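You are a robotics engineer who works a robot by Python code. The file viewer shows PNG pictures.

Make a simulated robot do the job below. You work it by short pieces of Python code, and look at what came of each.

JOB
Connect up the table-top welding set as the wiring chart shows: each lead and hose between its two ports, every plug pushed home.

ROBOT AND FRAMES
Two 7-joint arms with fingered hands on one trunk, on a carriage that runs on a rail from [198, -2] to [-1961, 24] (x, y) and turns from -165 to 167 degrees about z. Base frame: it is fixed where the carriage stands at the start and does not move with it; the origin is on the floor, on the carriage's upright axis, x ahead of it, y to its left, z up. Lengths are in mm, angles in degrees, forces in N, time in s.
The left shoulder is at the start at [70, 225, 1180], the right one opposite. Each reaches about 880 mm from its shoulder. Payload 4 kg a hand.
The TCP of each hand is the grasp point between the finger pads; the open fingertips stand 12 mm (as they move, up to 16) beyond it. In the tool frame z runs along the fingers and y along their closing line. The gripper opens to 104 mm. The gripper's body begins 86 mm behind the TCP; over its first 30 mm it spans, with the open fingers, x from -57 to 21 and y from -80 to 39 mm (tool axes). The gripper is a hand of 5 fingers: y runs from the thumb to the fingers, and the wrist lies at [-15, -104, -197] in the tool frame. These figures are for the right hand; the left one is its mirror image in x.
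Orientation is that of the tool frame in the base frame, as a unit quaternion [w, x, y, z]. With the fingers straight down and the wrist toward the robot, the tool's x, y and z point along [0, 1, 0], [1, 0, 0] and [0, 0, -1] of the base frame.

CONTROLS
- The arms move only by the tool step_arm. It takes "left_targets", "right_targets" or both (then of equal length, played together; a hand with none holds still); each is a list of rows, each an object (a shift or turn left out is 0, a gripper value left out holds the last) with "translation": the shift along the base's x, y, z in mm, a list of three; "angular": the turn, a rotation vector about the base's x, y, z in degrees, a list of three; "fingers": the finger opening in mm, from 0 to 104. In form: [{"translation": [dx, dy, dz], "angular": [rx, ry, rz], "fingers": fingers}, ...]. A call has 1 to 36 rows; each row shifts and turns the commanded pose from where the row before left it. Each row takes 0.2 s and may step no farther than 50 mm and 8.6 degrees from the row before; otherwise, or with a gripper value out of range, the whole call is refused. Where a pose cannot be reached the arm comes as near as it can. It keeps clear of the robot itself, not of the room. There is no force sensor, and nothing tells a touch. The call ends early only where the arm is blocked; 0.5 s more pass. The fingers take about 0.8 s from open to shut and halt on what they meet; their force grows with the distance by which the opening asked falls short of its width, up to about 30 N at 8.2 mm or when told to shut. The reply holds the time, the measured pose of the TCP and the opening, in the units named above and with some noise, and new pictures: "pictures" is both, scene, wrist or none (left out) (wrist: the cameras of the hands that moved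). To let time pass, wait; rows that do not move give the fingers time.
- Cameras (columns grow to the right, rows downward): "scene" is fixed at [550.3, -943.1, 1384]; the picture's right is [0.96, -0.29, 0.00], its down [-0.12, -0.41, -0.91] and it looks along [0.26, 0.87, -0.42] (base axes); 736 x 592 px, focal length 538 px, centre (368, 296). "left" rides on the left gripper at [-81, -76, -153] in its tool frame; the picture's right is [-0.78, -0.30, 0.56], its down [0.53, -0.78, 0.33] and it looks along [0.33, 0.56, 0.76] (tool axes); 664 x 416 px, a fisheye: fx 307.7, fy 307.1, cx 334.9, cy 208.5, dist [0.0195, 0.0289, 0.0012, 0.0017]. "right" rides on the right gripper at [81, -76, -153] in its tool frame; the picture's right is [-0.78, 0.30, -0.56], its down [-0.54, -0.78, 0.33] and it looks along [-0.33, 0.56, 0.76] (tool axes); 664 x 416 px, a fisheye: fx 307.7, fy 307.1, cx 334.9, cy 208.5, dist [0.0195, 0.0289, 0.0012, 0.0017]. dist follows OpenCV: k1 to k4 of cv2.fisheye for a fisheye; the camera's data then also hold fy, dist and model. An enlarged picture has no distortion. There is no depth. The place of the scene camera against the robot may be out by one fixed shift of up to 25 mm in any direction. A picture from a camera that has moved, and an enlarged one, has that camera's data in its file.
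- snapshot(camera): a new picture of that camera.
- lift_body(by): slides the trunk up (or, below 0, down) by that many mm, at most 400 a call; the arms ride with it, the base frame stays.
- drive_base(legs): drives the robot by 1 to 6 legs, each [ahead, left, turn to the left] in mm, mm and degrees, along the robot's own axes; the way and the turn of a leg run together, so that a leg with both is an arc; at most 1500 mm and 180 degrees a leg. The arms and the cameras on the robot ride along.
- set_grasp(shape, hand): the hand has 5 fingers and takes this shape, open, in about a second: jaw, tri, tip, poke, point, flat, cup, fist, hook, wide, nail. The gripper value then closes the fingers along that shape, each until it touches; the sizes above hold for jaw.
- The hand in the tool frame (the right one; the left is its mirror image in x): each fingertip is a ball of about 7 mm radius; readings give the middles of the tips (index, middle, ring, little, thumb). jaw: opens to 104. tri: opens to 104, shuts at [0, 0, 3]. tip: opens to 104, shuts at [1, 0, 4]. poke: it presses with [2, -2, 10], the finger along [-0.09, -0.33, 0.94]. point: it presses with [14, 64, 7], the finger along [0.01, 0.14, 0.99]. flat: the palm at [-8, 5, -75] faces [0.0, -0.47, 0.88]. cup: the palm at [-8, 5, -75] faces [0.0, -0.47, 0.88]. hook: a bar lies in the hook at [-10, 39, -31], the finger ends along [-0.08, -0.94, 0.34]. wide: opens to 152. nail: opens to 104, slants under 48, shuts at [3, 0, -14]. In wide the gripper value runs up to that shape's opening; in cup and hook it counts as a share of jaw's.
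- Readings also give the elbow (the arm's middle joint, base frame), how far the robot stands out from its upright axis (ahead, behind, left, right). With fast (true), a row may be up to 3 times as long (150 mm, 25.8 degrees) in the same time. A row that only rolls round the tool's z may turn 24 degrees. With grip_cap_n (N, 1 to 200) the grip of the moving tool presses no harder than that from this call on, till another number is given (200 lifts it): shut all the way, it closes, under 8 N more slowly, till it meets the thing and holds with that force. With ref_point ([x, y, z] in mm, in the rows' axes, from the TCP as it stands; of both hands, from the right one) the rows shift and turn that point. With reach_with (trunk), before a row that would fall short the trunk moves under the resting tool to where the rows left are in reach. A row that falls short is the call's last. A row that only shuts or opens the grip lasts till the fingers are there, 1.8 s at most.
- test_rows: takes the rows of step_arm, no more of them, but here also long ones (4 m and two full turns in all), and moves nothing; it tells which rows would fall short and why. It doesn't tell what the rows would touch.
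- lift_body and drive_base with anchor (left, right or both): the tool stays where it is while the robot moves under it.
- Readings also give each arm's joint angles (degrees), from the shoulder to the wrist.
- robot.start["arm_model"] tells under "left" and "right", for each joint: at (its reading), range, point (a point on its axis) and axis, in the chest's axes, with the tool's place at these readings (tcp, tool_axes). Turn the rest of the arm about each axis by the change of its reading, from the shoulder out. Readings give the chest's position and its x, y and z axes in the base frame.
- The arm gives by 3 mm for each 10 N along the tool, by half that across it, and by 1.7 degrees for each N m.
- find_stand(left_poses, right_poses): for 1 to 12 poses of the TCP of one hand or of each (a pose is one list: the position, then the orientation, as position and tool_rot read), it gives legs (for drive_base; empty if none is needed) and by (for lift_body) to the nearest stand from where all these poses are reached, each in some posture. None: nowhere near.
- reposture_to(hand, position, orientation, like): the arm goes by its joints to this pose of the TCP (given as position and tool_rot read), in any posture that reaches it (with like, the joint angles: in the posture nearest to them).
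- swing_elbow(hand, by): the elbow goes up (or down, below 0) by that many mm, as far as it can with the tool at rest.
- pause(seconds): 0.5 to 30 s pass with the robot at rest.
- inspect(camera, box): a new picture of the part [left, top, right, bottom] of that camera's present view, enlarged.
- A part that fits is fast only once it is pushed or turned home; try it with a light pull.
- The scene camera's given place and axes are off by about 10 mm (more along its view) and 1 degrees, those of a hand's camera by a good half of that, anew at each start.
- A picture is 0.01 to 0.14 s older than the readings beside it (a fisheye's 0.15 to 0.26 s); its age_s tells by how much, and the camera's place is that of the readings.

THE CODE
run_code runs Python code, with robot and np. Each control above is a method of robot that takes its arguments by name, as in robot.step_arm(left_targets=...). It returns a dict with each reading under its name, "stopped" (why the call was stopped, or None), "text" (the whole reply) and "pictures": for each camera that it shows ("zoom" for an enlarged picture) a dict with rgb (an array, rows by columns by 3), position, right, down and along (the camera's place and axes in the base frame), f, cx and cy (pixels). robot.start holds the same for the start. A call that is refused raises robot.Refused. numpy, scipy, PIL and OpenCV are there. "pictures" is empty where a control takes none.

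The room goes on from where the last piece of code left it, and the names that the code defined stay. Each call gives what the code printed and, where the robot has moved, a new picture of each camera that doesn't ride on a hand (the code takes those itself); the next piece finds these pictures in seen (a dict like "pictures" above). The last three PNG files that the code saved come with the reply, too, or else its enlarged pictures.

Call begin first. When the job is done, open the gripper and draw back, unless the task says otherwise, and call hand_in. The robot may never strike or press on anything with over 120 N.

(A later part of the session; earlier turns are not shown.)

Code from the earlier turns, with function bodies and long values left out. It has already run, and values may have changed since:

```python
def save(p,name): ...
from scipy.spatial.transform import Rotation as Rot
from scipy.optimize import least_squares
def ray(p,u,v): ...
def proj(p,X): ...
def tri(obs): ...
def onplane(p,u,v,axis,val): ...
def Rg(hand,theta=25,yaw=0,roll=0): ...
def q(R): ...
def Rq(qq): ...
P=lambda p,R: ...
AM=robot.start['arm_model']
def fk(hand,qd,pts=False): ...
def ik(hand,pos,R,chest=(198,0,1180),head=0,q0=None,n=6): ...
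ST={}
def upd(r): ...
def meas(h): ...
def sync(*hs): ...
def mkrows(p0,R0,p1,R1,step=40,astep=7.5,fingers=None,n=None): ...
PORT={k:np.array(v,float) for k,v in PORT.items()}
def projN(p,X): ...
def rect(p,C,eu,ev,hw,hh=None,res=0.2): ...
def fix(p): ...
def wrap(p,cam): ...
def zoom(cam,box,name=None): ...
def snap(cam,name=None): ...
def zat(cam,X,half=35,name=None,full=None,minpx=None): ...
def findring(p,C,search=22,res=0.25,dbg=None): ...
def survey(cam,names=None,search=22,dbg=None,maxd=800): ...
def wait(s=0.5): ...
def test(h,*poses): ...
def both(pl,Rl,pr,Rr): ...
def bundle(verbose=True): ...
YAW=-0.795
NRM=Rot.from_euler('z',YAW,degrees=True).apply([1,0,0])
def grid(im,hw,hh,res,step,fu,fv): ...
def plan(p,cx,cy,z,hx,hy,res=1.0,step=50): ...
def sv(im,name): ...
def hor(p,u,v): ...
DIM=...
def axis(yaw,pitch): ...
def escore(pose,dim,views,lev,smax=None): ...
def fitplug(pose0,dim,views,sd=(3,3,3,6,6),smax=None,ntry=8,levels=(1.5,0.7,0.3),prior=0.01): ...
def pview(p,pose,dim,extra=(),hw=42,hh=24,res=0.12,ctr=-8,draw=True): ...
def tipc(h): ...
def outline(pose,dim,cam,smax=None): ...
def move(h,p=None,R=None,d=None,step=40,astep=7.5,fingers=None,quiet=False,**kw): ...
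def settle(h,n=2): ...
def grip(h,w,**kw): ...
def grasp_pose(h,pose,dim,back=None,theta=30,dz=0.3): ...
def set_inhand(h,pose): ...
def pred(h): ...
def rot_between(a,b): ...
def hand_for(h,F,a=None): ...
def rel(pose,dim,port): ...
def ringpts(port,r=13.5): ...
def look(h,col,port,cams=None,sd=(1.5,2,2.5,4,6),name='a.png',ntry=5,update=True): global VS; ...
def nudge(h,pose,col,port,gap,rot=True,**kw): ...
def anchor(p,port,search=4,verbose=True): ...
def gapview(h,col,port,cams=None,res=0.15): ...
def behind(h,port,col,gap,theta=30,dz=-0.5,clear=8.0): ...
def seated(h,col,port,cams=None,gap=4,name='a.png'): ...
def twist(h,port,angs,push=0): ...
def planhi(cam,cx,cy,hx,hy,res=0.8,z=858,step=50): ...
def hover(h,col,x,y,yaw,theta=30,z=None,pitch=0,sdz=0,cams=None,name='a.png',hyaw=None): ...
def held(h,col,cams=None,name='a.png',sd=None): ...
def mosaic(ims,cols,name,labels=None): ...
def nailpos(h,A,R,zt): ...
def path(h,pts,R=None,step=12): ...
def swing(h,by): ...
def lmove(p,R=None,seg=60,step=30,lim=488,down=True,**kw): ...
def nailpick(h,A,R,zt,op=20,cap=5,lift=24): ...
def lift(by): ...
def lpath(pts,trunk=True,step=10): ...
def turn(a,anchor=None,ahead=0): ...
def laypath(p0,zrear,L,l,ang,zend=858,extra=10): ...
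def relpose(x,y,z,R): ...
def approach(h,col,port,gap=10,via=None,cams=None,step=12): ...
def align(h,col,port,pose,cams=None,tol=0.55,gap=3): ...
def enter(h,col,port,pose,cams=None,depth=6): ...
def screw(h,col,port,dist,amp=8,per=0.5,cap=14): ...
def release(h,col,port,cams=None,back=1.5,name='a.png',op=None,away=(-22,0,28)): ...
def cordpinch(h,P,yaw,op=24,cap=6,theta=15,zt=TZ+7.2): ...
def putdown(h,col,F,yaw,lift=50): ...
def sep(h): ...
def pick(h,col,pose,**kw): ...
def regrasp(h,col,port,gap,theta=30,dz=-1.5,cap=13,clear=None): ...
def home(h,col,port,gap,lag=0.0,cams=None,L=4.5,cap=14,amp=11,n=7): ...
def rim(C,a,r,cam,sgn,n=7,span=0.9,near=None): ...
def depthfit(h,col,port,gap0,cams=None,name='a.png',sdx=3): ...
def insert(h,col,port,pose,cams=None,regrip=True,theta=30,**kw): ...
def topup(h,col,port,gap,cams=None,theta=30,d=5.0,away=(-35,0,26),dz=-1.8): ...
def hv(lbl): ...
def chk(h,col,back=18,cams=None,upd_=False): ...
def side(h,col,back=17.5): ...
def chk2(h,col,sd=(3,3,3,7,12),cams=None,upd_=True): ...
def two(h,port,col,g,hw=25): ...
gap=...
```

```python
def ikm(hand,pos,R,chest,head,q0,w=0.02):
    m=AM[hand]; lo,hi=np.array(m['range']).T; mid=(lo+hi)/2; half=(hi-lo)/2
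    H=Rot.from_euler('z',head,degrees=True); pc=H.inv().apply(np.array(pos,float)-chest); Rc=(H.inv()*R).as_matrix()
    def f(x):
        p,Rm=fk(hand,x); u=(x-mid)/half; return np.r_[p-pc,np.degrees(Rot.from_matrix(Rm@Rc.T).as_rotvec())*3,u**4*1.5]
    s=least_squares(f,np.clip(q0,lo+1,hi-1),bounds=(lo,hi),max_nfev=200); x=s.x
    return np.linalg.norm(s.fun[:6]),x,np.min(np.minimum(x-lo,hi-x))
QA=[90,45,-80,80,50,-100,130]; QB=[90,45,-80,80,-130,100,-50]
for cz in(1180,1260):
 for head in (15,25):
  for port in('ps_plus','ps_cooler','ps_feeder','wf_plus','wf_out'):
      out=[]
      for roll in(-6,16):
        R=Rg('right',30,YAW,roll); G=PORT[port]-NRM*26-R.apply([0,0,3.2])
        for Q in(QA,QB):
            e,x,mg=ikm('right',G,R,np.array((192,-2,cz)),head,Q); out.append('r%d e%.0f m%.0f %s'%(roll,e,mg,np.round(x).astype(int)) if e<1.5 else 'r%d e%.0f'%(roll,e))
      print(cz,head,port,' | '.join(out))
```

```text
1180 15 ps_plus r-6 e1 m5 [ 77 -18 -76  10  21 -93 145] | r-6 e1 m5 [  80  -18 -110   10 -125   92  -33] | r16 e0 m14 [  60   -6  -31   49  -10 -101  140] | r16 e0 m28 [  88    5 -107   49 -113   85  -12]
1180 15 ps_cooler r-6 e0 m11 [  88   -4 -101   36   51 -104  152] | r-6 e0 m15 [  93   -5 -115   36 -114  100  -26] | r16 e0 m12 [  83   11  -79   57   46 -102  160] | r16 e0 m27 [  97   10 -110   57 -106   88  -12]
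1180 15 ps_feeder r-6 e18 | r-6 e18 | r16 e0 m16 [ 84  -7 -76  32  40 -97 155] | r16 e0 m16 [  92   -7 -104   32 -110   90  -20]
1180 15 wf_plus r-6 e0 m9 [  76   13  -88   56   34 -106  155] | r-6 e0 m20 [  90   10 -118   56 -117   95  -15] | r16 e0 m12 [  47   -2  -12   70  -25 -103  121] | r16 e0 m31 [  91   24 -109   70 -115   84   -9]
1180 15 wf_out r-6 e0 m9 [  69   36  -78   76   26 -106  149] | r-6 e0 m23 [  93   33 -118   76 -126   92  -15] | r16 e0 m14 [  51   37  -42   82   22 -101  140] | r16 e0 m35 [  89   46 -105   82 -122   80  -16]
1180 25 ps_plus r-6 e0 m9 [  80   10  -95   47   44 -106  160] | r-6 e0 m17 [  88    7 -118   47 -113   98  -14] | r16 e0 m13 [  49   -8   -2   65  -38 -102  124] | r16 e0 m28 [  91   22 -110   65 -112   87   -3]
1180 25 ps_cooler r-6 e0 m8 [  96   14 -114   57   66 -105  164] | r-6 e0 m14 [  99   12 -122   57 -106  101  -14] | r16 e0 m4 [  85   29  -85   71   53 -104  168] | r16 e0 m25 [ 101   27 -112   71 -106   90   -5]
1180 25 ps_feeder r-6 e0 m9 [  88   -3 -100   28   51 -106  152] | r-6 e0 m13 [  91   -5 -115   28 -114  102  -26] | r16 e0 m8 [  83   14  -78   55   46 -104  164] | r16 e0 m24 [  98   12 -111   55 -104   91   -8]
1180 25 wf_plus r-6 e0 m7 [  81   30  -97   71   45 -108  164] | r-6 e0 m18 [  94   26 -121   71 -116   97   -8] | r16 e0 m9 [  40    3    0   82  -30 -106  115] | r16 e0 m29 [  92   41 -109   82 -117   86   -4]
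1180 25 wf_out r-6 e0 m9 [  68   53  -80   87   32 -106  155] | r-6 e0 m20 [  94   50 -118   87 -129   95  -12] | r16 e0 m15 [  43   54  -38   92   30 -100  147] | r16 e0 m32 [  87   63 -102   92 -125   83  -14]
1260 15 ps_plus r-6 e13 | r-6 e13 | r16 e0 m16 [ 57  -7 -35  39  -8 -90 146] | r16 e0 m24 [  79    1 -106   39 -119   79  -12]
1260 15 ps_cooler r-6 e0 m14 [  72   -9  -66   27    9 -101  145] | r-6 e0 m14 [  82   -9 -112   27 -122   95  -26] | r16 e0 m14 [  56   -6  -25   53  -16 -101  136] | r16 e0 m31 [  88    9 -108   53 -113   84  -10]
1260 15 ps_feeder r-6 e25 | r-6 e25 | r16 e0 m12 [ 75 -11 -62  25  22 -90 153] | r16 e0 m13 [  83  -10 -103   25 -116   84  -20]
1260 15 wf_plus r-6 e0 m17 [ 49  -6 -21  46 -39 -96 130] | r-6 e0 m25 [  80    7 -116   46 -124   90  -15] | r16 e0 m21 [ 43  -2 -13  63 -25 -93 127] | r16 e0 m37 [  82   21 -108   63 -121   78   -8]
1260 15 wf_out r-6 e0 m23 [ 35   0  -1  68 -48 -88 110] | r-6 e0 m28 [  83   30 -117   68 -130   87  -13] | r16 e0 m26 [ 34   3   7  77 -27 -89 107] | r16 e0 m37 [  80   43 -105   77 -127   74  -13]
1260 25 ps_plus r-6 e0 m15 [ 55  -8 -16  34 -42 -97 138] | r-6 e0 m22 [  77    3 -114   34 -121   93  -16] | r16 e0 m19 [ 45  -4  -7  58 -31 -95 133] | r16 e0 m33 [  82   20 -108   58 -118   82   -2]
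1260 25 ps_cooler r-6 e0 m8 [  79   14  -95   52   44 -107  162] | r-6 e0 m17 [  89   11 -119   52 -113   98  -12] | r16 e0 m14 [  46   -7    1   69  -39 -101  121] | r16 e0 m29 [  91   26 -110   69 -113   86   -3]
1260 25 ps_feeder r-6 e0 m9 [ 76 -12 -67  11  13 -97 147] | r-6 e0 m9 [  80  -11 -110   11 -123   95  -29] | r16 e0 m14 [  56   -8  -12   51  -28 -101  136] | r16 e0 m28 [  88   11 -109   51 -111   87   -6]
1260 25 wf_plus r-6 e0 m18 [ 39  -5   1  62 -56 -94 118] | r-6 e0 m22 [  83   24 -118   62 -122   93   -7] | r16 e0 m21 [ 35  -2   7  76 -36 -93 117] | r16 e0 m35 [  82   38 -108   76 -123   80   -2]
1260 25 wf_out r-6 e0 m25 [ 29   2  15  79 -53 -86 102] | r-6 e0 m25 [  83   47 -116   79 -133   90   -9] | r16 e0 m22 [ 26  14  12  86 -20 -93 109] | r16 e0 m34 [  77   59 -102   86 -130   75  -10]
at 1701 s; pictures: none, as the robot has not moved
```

```python
print(test('left',([680,300,1230],Rg('left',25,-40)),([600,250,1200],Rg('left',15,-70))))
lmove([680,300,1230],Rg('left',25,-40)); lmove([600,220,1200],Rg('left',15,-70))
print(ST['left_elbow'],ST['left_joint angles'], [l for l in robot.pause(seconds=0.5)['text'].split('\n') if 'stands out' in l])
```

```text
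left hand would fall short: row 1, 2 (row 1: the arm would meet the robot's body; short by 40.0 mm and 15.0 degrees; another posture of the arm reaches the last pose; with reach_with the robot looks for a place from which the rows are in reach)
["left hand out of reach, approached as far as the arm can: row 2 (row 2: the arm would meet the robot's body; short by 6.0 mm and 2.0 degrees)"]
left at [ 718.8  311.4 1234.3] err [4.8 1.6 0.2] [-0.1 -0.3  1.8] w 28.0 BAD [54.0, -17.5, 18.3, 125.3, -49.5, -115.5, 20.2]
["left hand out of reach, approached as far as the arm can: row 1 (row 1: the arm would meet the robot's body; short by 19.0 mm and 6.0 degrees)"]
left at [ 718.8  311.2 1234.5] err [29.7 22.7  8.8] [-2.2 -2.1 11.4] w 28.0 BAD [54.0, -17.5, 18.3, 125.2, -49.6, -115.5, 20.3]
[537.2, 128.4, 1116.9] [54.0, -17.5, 18.3, 125.2, -49.6, -115.5, 20.3] ['stands out: [547.0, 2376.0, 378.0, 625.0]']
at 1706 s; pictures: scene
```

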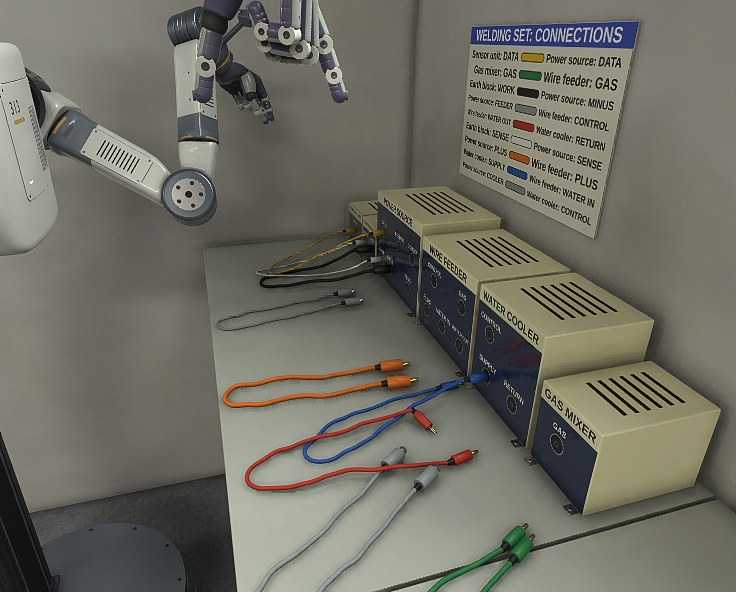

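```python
Rl=Rg('left',35,-40)
print(test('left',([780,260,1230],Rg('left',30,-30)),([770,170,1220],Rl)))
move('left',[780,260,1230],Rg('left',30,-30),step=25); move('left',[770,170,1220],Rl,step=25)
print(ST['left_elbow'],ST['left_joint angles'], [l for l in robot.pause(seconds=0.5)['text'].split('\n') if 'stands out' in l])
```

```text
every row is in reach
left at [ 780.7  262.3 1230.7] err [0.7 2.3 0.7] [ 0.3 -0.2 -0. ] w 28.0  
left at [ 769.1  167.8 1219. ] err [-0.9 -2.2 -1. ] [-0.1  0.   0.3] w 28.0  
[504.8, 130.9, 1067.3] [44.4, -15.3, -0.8, 121.8, -27.8, -114.9, 45.1] ['stands out: [603.0, 2376.0, 292.0, 625.0]']
at 1712 s; pictures: scene
```

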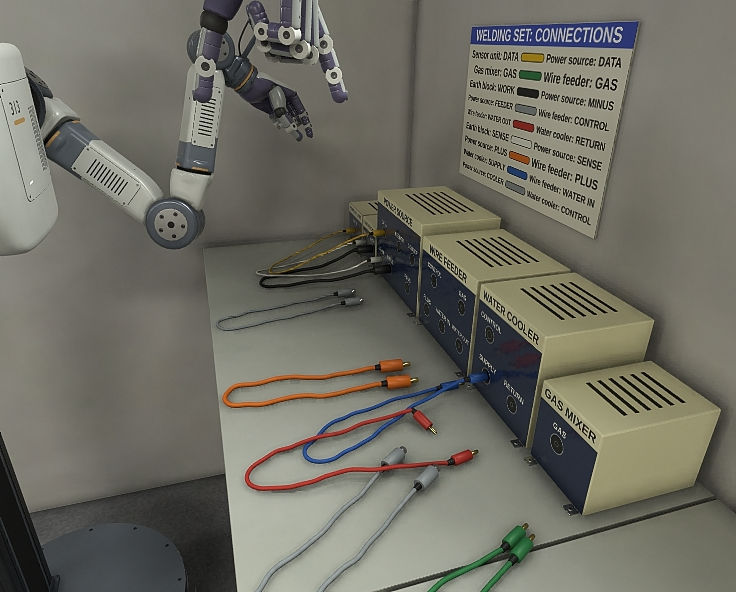

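```python
turn(12); turn(13); lift(-70)
print(meas('right')[0],ST['right_joint angles'],meas('left')[0],ST['left_elbow'])
head=ST['robot x, y, heading'][2]; ch=np.array(ST['chest position'])
e,x,mg=ikm('right',[820,-170,1080],Rg('right',30,-3),ch,head,QB); print(e,x,mg)
for pos in([843,-163,865],[940,73,900],[700,-400,865],[850,-336,865],[930,-366,900]):
    print(pos,ikm('right',pos,Rg('right',30,-3),ch,head,QB))
```

```text
base [192.3, -2.2, 11.9] L [ 720.2  283.1 1220.8] [470.6, 195.2, 1066.5] R [ 700.3 -333.6 1349.5] [432.6, -523.7, 1333.6]
base [191.9, -6.4, 24.7] L [ 643.8  394.7 1220.7] [421.8, 252.6, 1069.8] R [ 761.3 -210.1 1348.2] [542.5, -455.9, 1332.2]
chest [192.9, -1.6, 1220.9]
[ 761.  -210.6 1279.1] [123.2, 81.4, -76.7, 110.1, 87.6, -102.5, 35.6] [ 643.5  395.3 1149.3] [419.2, 251.6, 1000.2]
0.01266709695848072 [ 125.7   56.5 -130.   116.4 -108.8  107.7   -1.2] 7.316907365648078
[843, -163, 865] (np.float64(0.00864733080238059), array([  85.7,   51.9, -118.6,  101.5, -129.6,   96. ,    7.9]), np.float64(19.035757591815525))
[940, 73, 900] (np.float64(0.006457330867449243), array([  84.4,    8.9, -114.8,   46.3, -114.6,   94.2,   -9.7]), np.float64(20.81987259245902))
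[700, -400, 865] (np.float64(0.0206083080513841), array([ -23.5,  107.6,  -34.9,  127.1, -151.7,   73.5,   19.4]), np.float64(12.344706384404105))
[850, -336, 865] (np.float64(0.01032932753506983), array([  68.5,   77.9,  -99.6,  103.4, -144.4,   85.5,  -10.3]), np.float64(19.64265048559895))
[930, -366, 900] (np.float64(0.007620205807488661), array([  76.8,   74.3, -100.7,   87.4, -139.4,   79.5,  -23.5]), np.float64(24.633983861269428))
at 1719 s; pictures: scene
```

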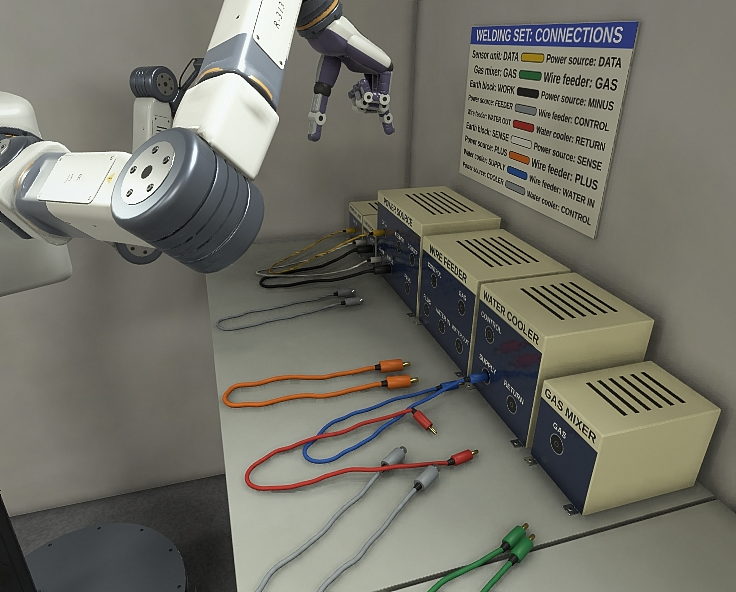

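```python
for pos,th in(([780,-150,1180],40),([800,-150,1160],45),([820,-130,1150],40)):
    print(pos,th,ikm('right',pos,Rg('right',th,-3),ch,head,QB))
e,x,mg=ikm('right',[800,-150,1160],Rg('right',45,-3),ch,head,QB)
grip('right',36)
try:
    r=upd(robot.reposture_to(hand='right',position=[800,-150,1160],orientation=q(Rg('right',45,-3)),like=[float(v) for v in x])); print(meas('right')[0],ST['right_joint angles'],ST['right_elbow'],r.get('stopped'))
except robot.Refused as ex: print(ex)
```

```text
[780, -150, 1180] 40 (np.float64(0.014529712789193116), array([ 145.1,   49.5, -135.7,  124.7,  -99.1,  111.1,    7.1]), np.float64(3.9163327116208393))
[800, -150, 1160] 45 (np.float64(0.015250065970299265), array([ 139.7,   50.1, -135.9,  124.8, -107.2,  110.3,   11.4]), np.float64(4.695112909263003))
[820, -130, 1150] 40 (np.float64(0.012191591008740635), array([ 135.7,   46.6, -133.7,  117.2, -103.8,  107.8,    6.7]), np.float64(7.163095126930244))
width 35.9 [[0.2, 25.0, 4.2], [-0.3, -25.9, 2.9]]
[ 799.3 -148.4 1160.7] [138.5, 50.9, -134.1, 124.8, -107.7, 111.6, 11.1] [604.8, -343.4, 1378.7] None
at 1730 s; pictures: scene
```

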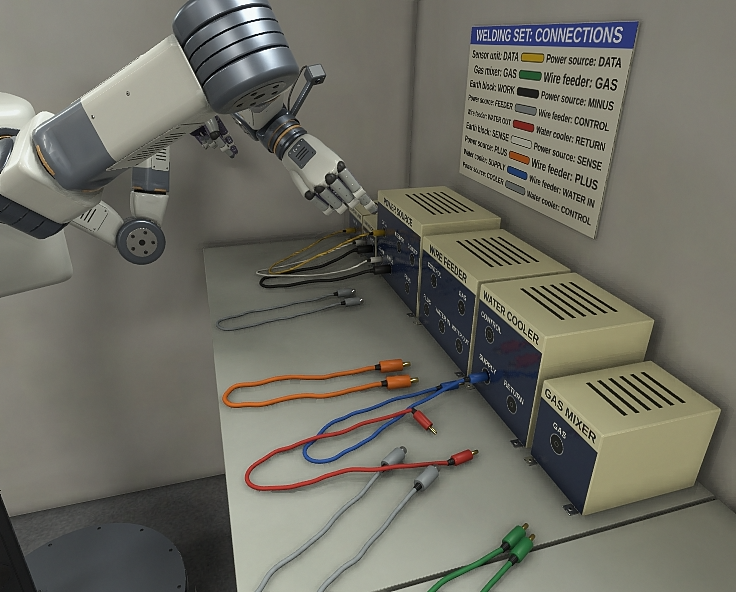

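```python
R=Rg('right',30,-3); Rp=Rg('right',30,YAW)
print(test('right',([815,-163,1000],R),([815,-163,925],R),([843,-163,865],R),([860,-60,900],Rp),([890,73,900],Rp),([942,73,900],Rp),([942,73,900],Rg('right',30,YAW,-11))))
move('right',[815,-163,1000],R,step=30); wait()
im=planhi('right',800,-220,160,190,0.5,z=859,step=20); sv(im,'b.png')
pose=hover('right','orange',869,-163,-3,theta=30); print(ST['right_joint angles'],ST['right_elbow'])
```

```text
every row is in reach
right at [ 814.7 -166.9  999.3] err [-0.3 -3.9 -0.7] [-0.2  0.2  0.1] w 36.0  
orange [ 865.6 -164.8  862.9   -5.1    0. ] score 1.34
[104.1, 51.5, -131.7, 111.7, -119.6, 97.1, 11.7] [658.6, -316.3, 1260.6]
at 1734 s; pictures: scene, b.png, a.png
```

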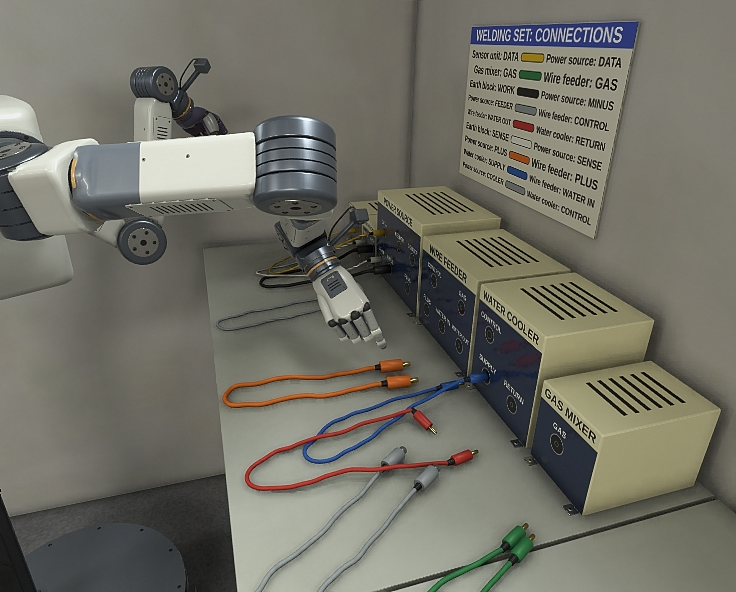

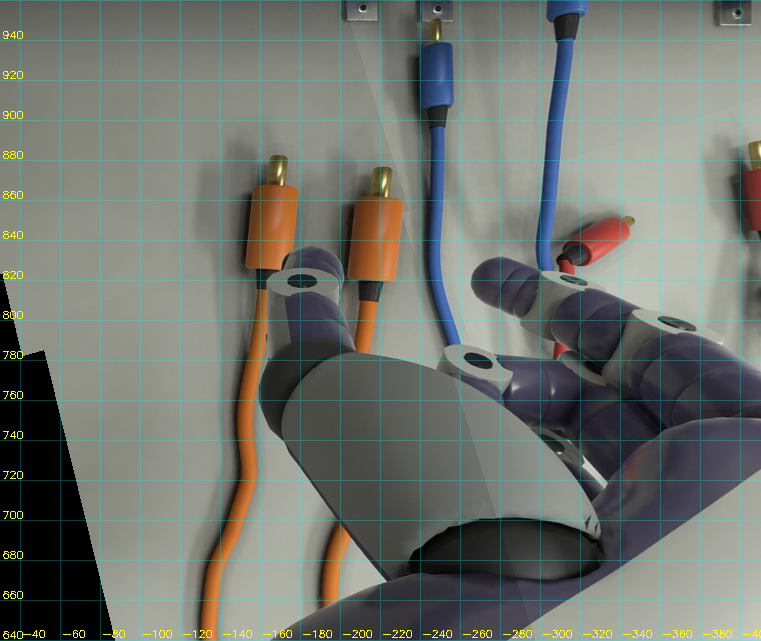

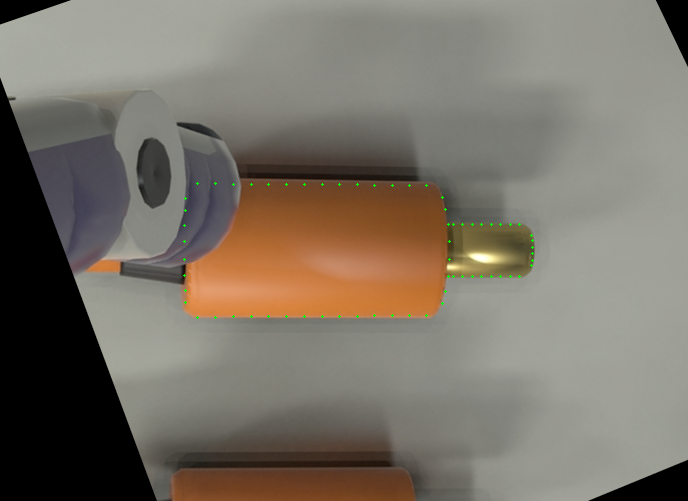

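```python
ok=pick('right','orange',pose,back=26,opening=33,theta=30,low=-2.0,cap=10)
if ok:
    ims=chk2('right','orange',sd=(2,2,2,5,6)); mosaic(ims,2,'a.png')
```

```text
at grasp, err [-0.1 -1.2 -0.3]
width 27.0 [[0.0, 20.0, 3.0], [-0.4, -19.0, 3.2]]
width 20.5 [[0.0, 15.6, 3.6], [-0.3, -15.6, 2.3]]
lifted; width 20.3
tip separation 31.2 True
fit [ 865.8 -164.9  881.6   -5.3    1.2] moved in hand [-0.5 -1.4  2.7 -0.2  1.2] sep 31.2 1.23
at 1746 s; pictures: scene, a.png
```

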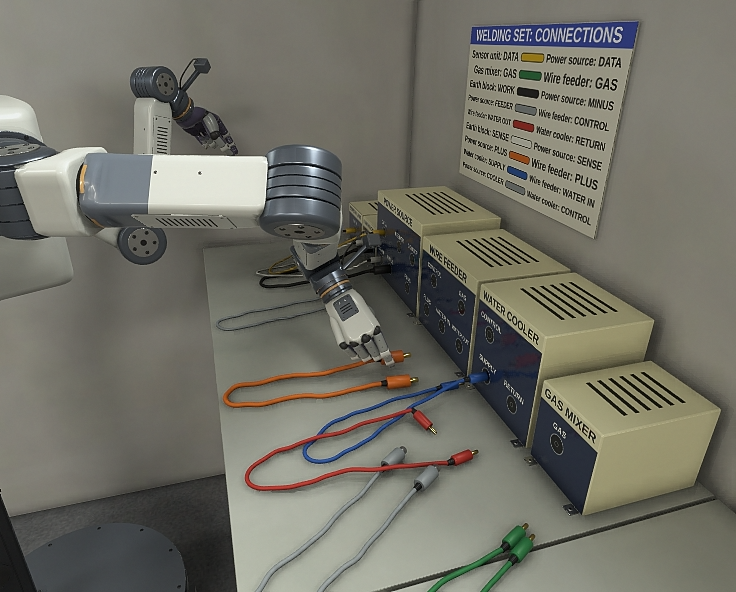

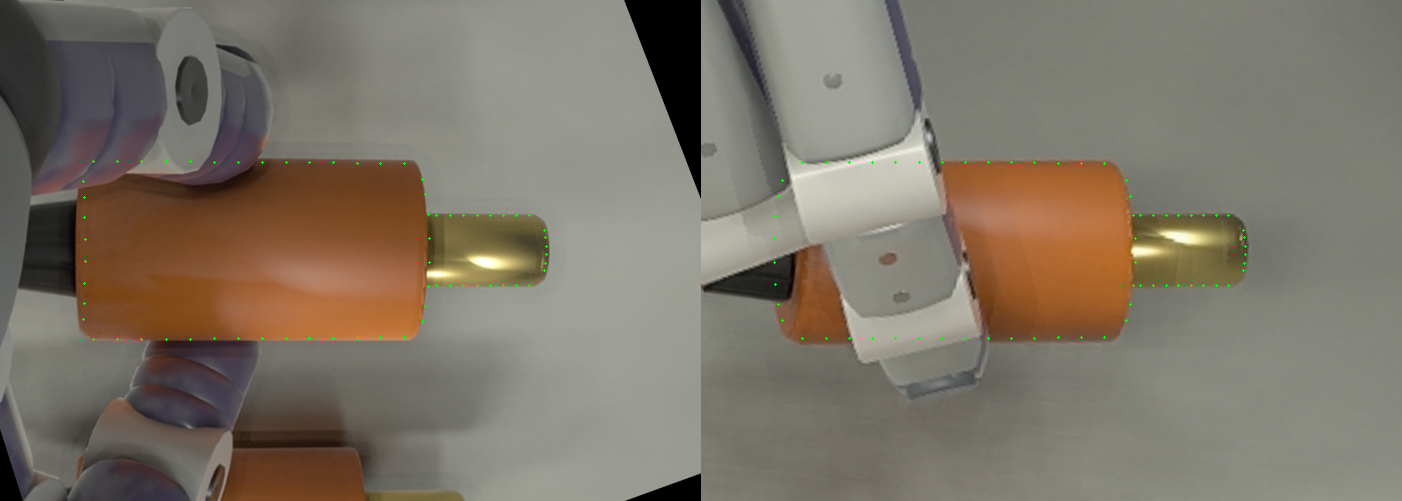

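```python
move('right',[840,-60,890],Rg('right',30,5),step=12,astep=2); print(sep('right'))
move('right',[850,60,900],Rg('right',30,2),step=12,astep=2); print(sep('right'))
wait(); zat('scene',[780,-60,870],230,'b.png'); ims=chk2('right','orange',sd=(2,2,2,5,6)); mosaic(ims,2,'a.png')
```

```text
right at [837.7 -58.9 888.2] err [-2.3  1.1 -1.8] [ 0.2  0.3 -0.3] w 20.4  
31.6
right at [851.2  59.1 902. ] err [ 1.2 -0.9  2. ] [-0.1 -0.3  0.3] w 20.4  
31.9
fit [878.9  60.1 906.6   3.8   4.9] moved in hand [0.4 0.1 2.2 1.6 3.5] sep 31.9 1.14
at 1752 s; pictures: scene, b.png, a.png
```

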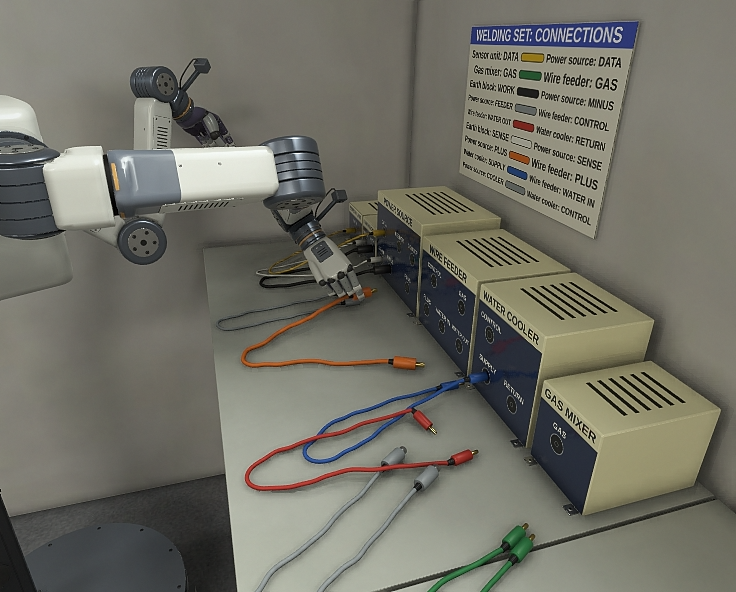

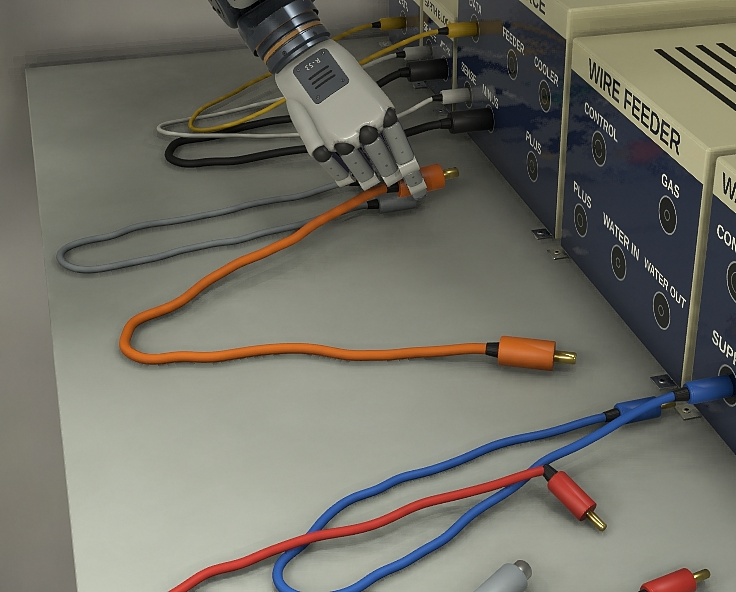

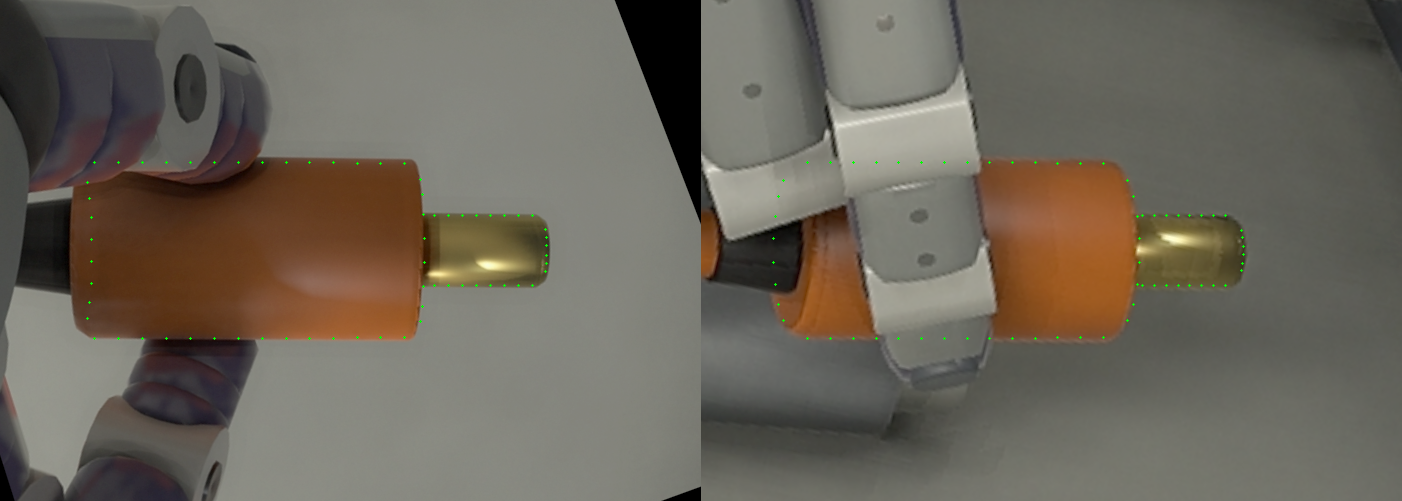

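```python
c=pred('right'); c[4]=1.5; c[2]-=1.2; set_inhand('right',c)
pose=approach('right','orange','ps_plus',via=[[885,72,898]]); print(sep('right'))
```

```text
w 18.8 elbow [674.5, -80.1, 1187.1] [86.4, 10.8, -116.3, 54.0, -112.2, 96.0, -6.0]
ring right [ 0.5 -0.3] 0.84; ring scene [-0.2 -0. ] 0.83; pred [-9.3 -1.3  1.7 -0.2  0.1] seen [gap,left,up,yaw,pitch] [-8.9 -1.4  3.1  0.7  3.8] score 1.12
31.200000000000003
at 1757 s; pictures: scene, a.png
```

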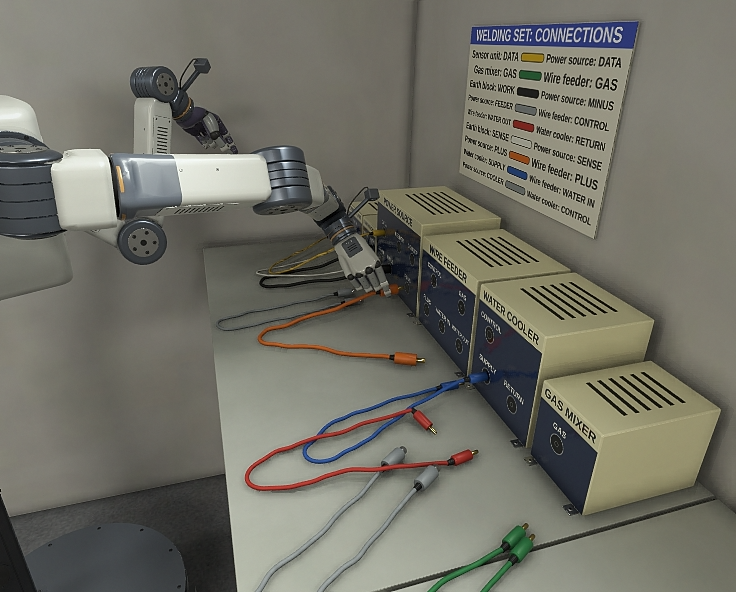

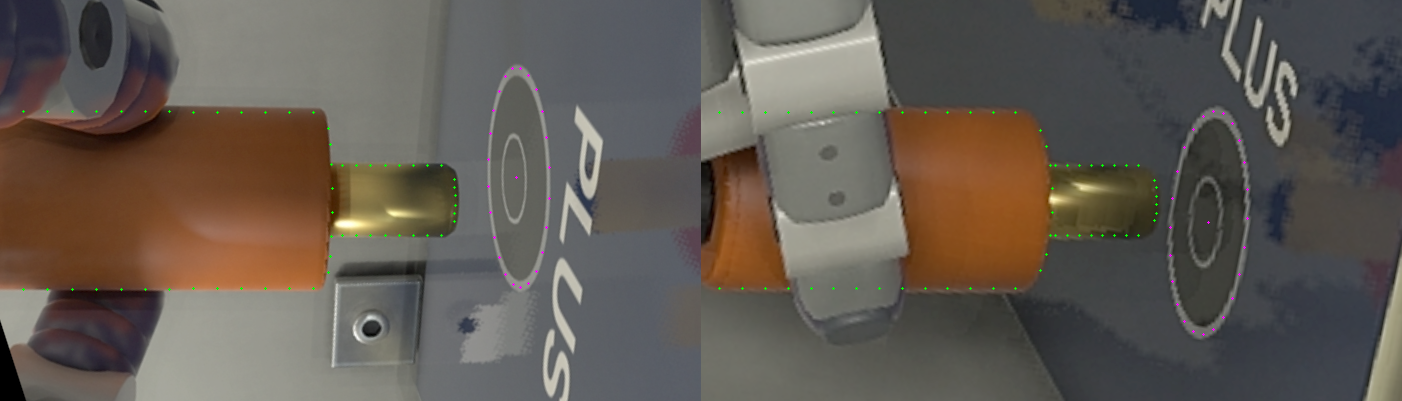

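```python
DIM['orange']=(10.85,40.3,4.25,15.2)
pose=look('right','orange','ps_plus',sd=(1.5,1.5,1.5,3,4),ntry=6)
gap,lag=insert('right','orange','ps_plus',pose,regrip=False); print(gap,lag,sep('right'))
```

```text
ring right [ 0.5 -0.3] 0.84; ring scene [-0.2 -0.1] 0.83; pred [-8.9 -1.4  3.1  0.7  3.8] seen [gap,left,up,yaw,pitch] [-9.  -1.5  3.1  0.2  4.1] score 1.15
ring right [-1.   0.7] 0.65; ring scene [-0.2  0.1] 0.74; pred [-3.7 -0.6 -0.1 -0.  -0.3] seen [gap,left,up,yaw,pitch] [-3.2  0.1 -0.2  0.   1.1] score 1.13
hand moved [ 9.   2.6 -0.5]
ps_plus gap 11.1 yaw -1.0 pitch 0.5 score 3.0
screw 11.412167393319372 hand moved [ 9.3 -0.2  1.5] w 18.4
ring weak right 0.13
ps_plus gap 1.4 yaw -2.0 pitch -0.5 score 2.7
  lag 3.6 sep 31.9
screw 1.2878326066806265 hand moved [ 2.9 -1.9 -2.5] w 20.1
ring weak right 0.09
ps_plus gap -0.6 yaw -4.0 pitch 2.0 score 1.8
  lag 2.9 sep 30.0
-0.6 2.9 30.0
at 1774 s; pictures: scene, a.png, b.png
```

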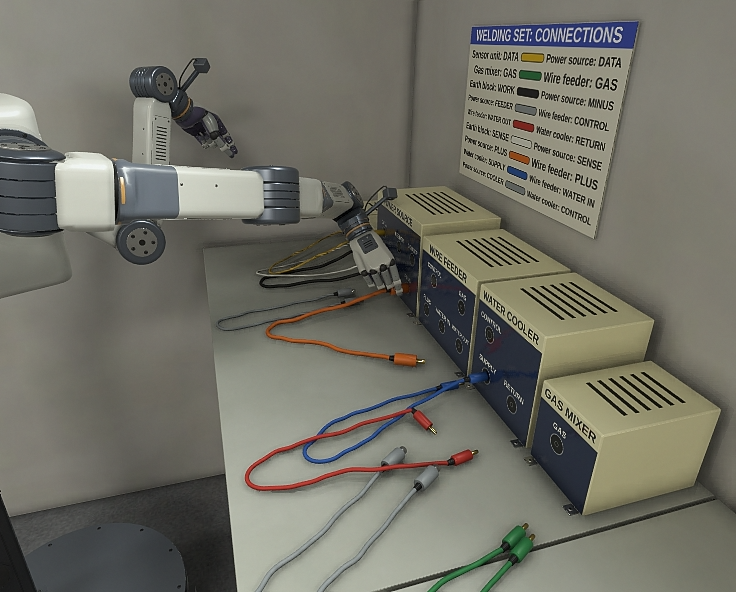

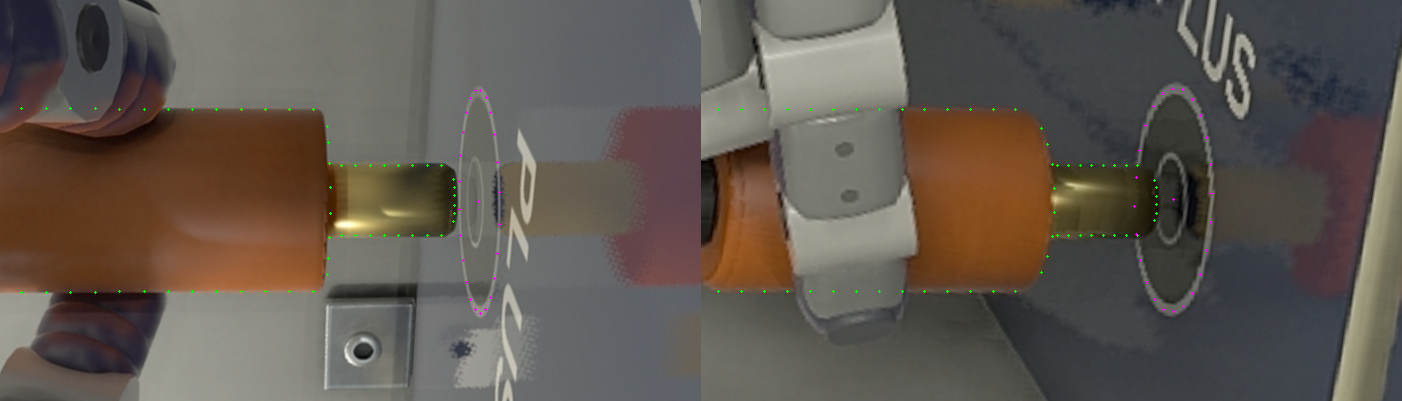

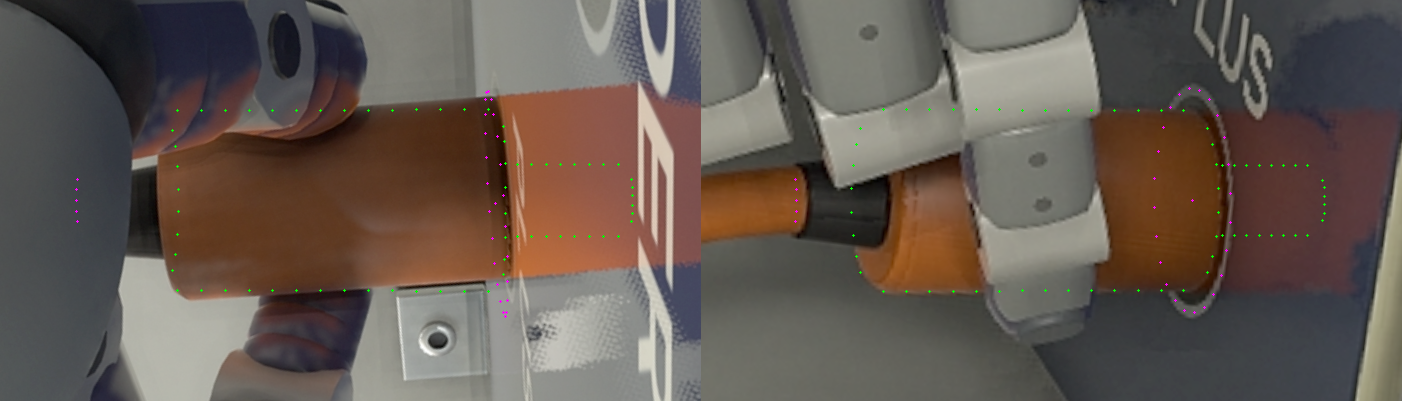

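```python
gap=release('right','orange','ps_plus',name='a.png',away=(-35,0,30))
if gap>0.3: gap=topup('right','orange','ps_plus',gap,theta=33,dz=-2.0)
print(gap)
```

```text
width 37.6 [[-0.4, 25.1, 4.1], [-0.6, -25.6, 3.5]]
ps_plus gap -0.6 yaw 0.0 pitch 0.0 score 5.1
-0.6
at 1779 s; pictures: scene, a.png
```

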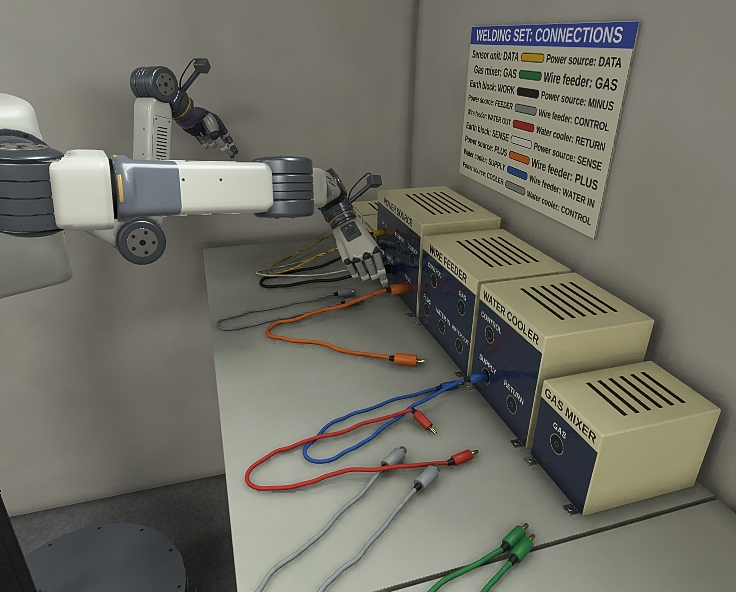

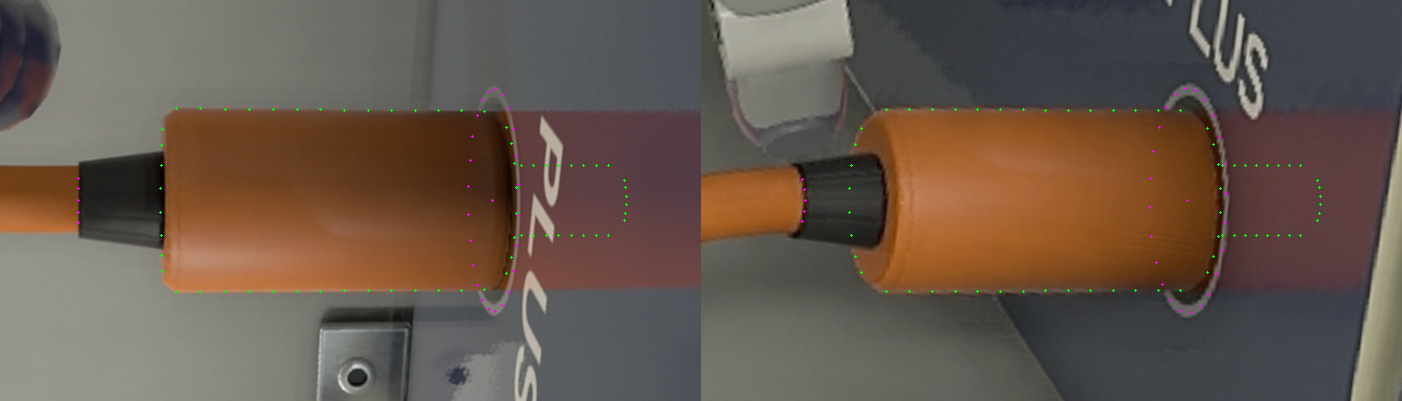

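```python
DIM['orange']=(10.85,39.9,4.25,15.2)
s=zat('scene',[870,-150,863],70); 
ps,sc=fitplug(np.array([893,-160,863.2,-27,0.]),DIM['orange'],[s],sd=(8,8,0,8,0),ntry=10,levels=(3,1.5,0.7,0.3)); print(ps,sc)
move('right',[860,0,960],step=25,quiet=True)
pose=hover('right','orange',ps[0],ps[1],ps[3],theta=32); print(ST['right_joint angles'])
```

```text
[ 895.1 -160.9  863.2  -28.6    0. ] 1.5190140758750568
orange [ 896.  -161.6  863.2  -28.5    0. ] score 1.42
[95.7, 39.2, -122.0, 87.1, -103.5, 105.5, 21.8]
at 1783 s; pictures: scene, a.png
```

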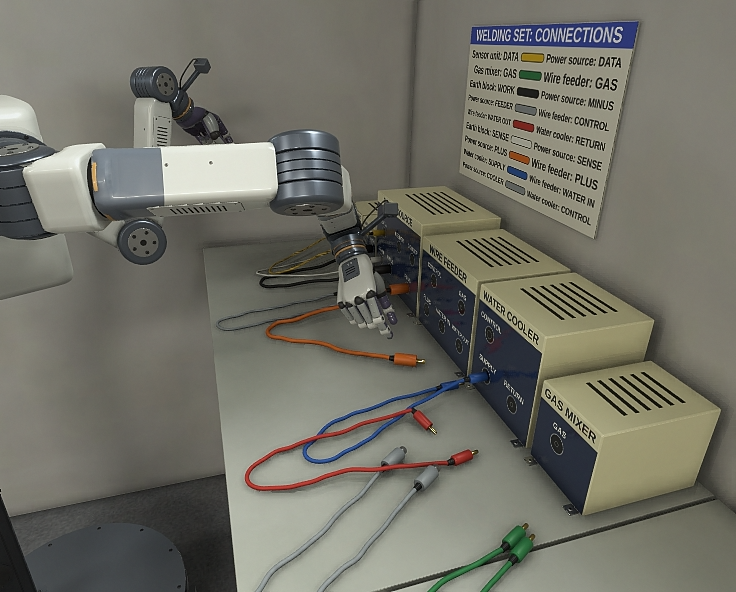

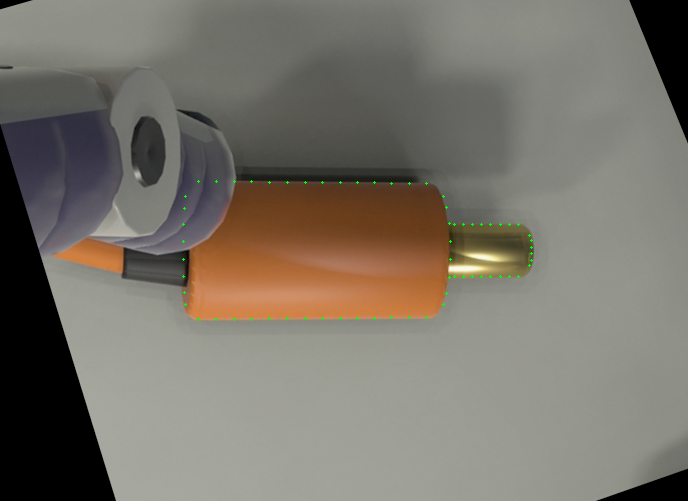

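```python
ok=pick('right','orange',pose,back=26,opening=33,theta=35,low=-2.0,cap=10)
if ok:
    held('right','orange',name=None)
    p,R=hand_for('right',PORT['wf_plus']-NRM*25)
    move('right',[880,-90,892],Rg('right',35,-12),step=12,astep=3,quiet=True)
    pose=approach('right','orange','wf_plus',via=[[895,p[1],p[2]]]); print(sep('right'))
```

```text
at grasp, err [-1.2  0.9  2. ]
width 23.4 [[0.7, 16.0, 2.7], [0.2, -17.1, 1.8]]
width 20.6 [[0.5, 15.1, 3.5], [0.9, -15.7, 2.1]]
lifted; width 17.7
tip separation 34.1 True
held [0.7 2.8 0.  3.  0. ] [-25.6   0. ] score 1.39 w 17.7
w 17.9 elbow [689.0, -182.7, 1220.0] [92.4, 28.1, -123.8, 78.5, -116.9, 93.3, 6.9]
ring right [0.4 0. ] 0.92; ring scene [-0.2  0.1] 0.89; pred [-9.2  2.1  0.9 -0.1 -0.2] seen [gap,left,up,yaw,pitch] [-8.4 -1.2 -2.7 -1.6 -3.5] score 1.18
31.200000000000003
at 1800 s; pictures: scene, a.png
```

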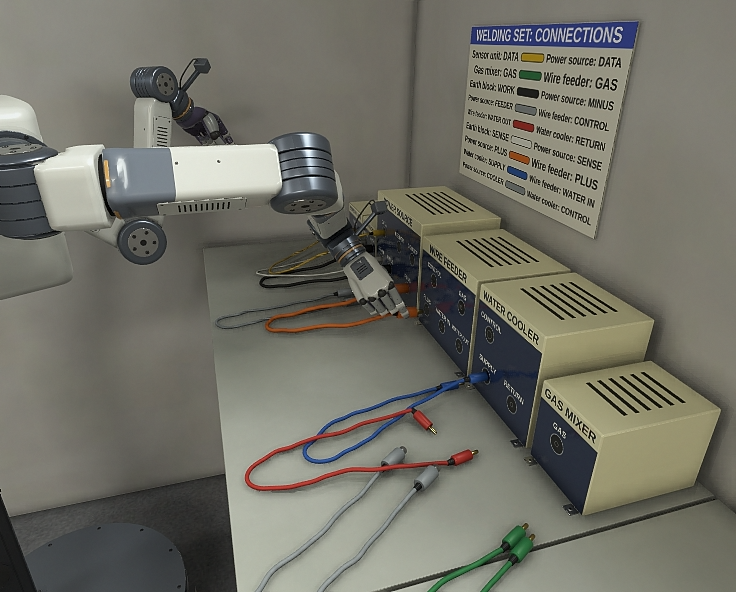

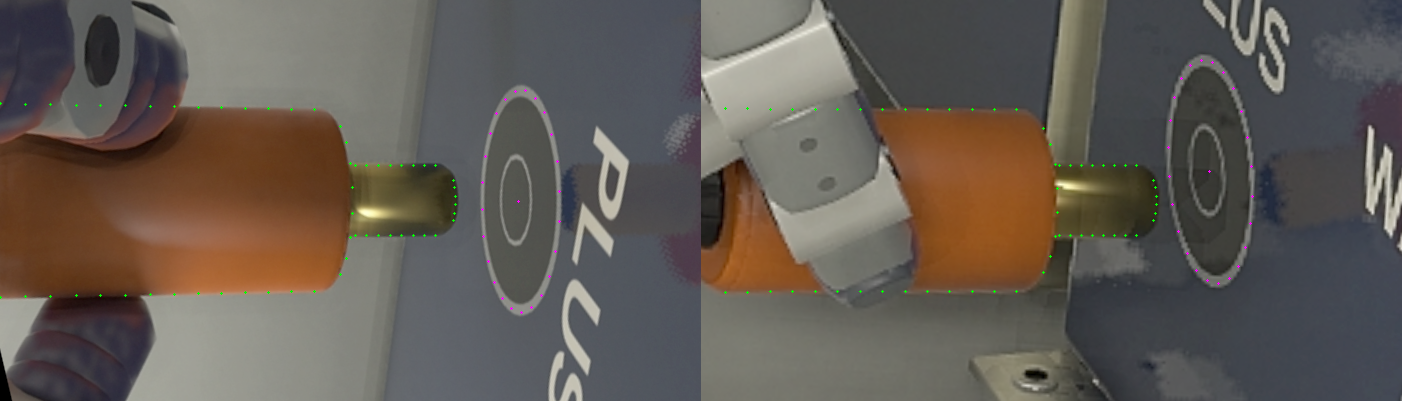

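```python
gap,lag=insert('right','orange','wf_plus',pose,regrip=True,theta=34); print(gap,lag,sep('right'))
```

```text
ring right [-1.6 -0.3] 0.83; ring scene [-0.2 -0. ] 0.78; pred [-2.8 -0.4 -0.4  0.2 -0.1] seen [gap,left,up,yaw,pitch] [-3.3 -2.6  0.5 -2.2  0.4] score 1.17
ring right [-0.6  0. ] 0.82; ring scene [-0.2 -0. ] 0.79; pred [-2.1 -0.7 -0.3 -2.2  0.4] seen [gap,left,up,yaw,pitch] [-3.6  1.2 -1.6 -0.5 -0.1] score 1.14
ring right [-0.8  0.6] 0.82; ring scene [-0.2 -0. ] 0.79; pred [-4.7  0.4  0.8 -0.5 -0.1] seen [gap,left,up,yaw,pitch] [-3.  -0.1  0.4 -0.8 -0.4] score 1.15
hand moved [7.3 0.2 0.7]
wf_plus gap 1.5 yaw 0.0 pitch -2.0 score 2.9
width 32.9 [[-0.6, 23.0, 3.2], [-0.5, -23.9, 3.4]]
regrasp err [ 1.  -0.2 -0.3]
width 0.0 [[1.7, 4.9, 3.8], [-0.3, -7.7, 4.6]]
wf_plus gap -0.2 yaw 1.0 pitch -1.0 score 2.1
screw 3.3 hand moved [ 1.6 -1.5  1. ] w 0.0
wf_plus gap -0.6 yaw 0.5 pitch 0.5 score 1.2
  lag 2.9 sep 7.6
-0.6 2.9 7.6000000000000005
at 1822 s; pictures: scene, a.png, b.png
```

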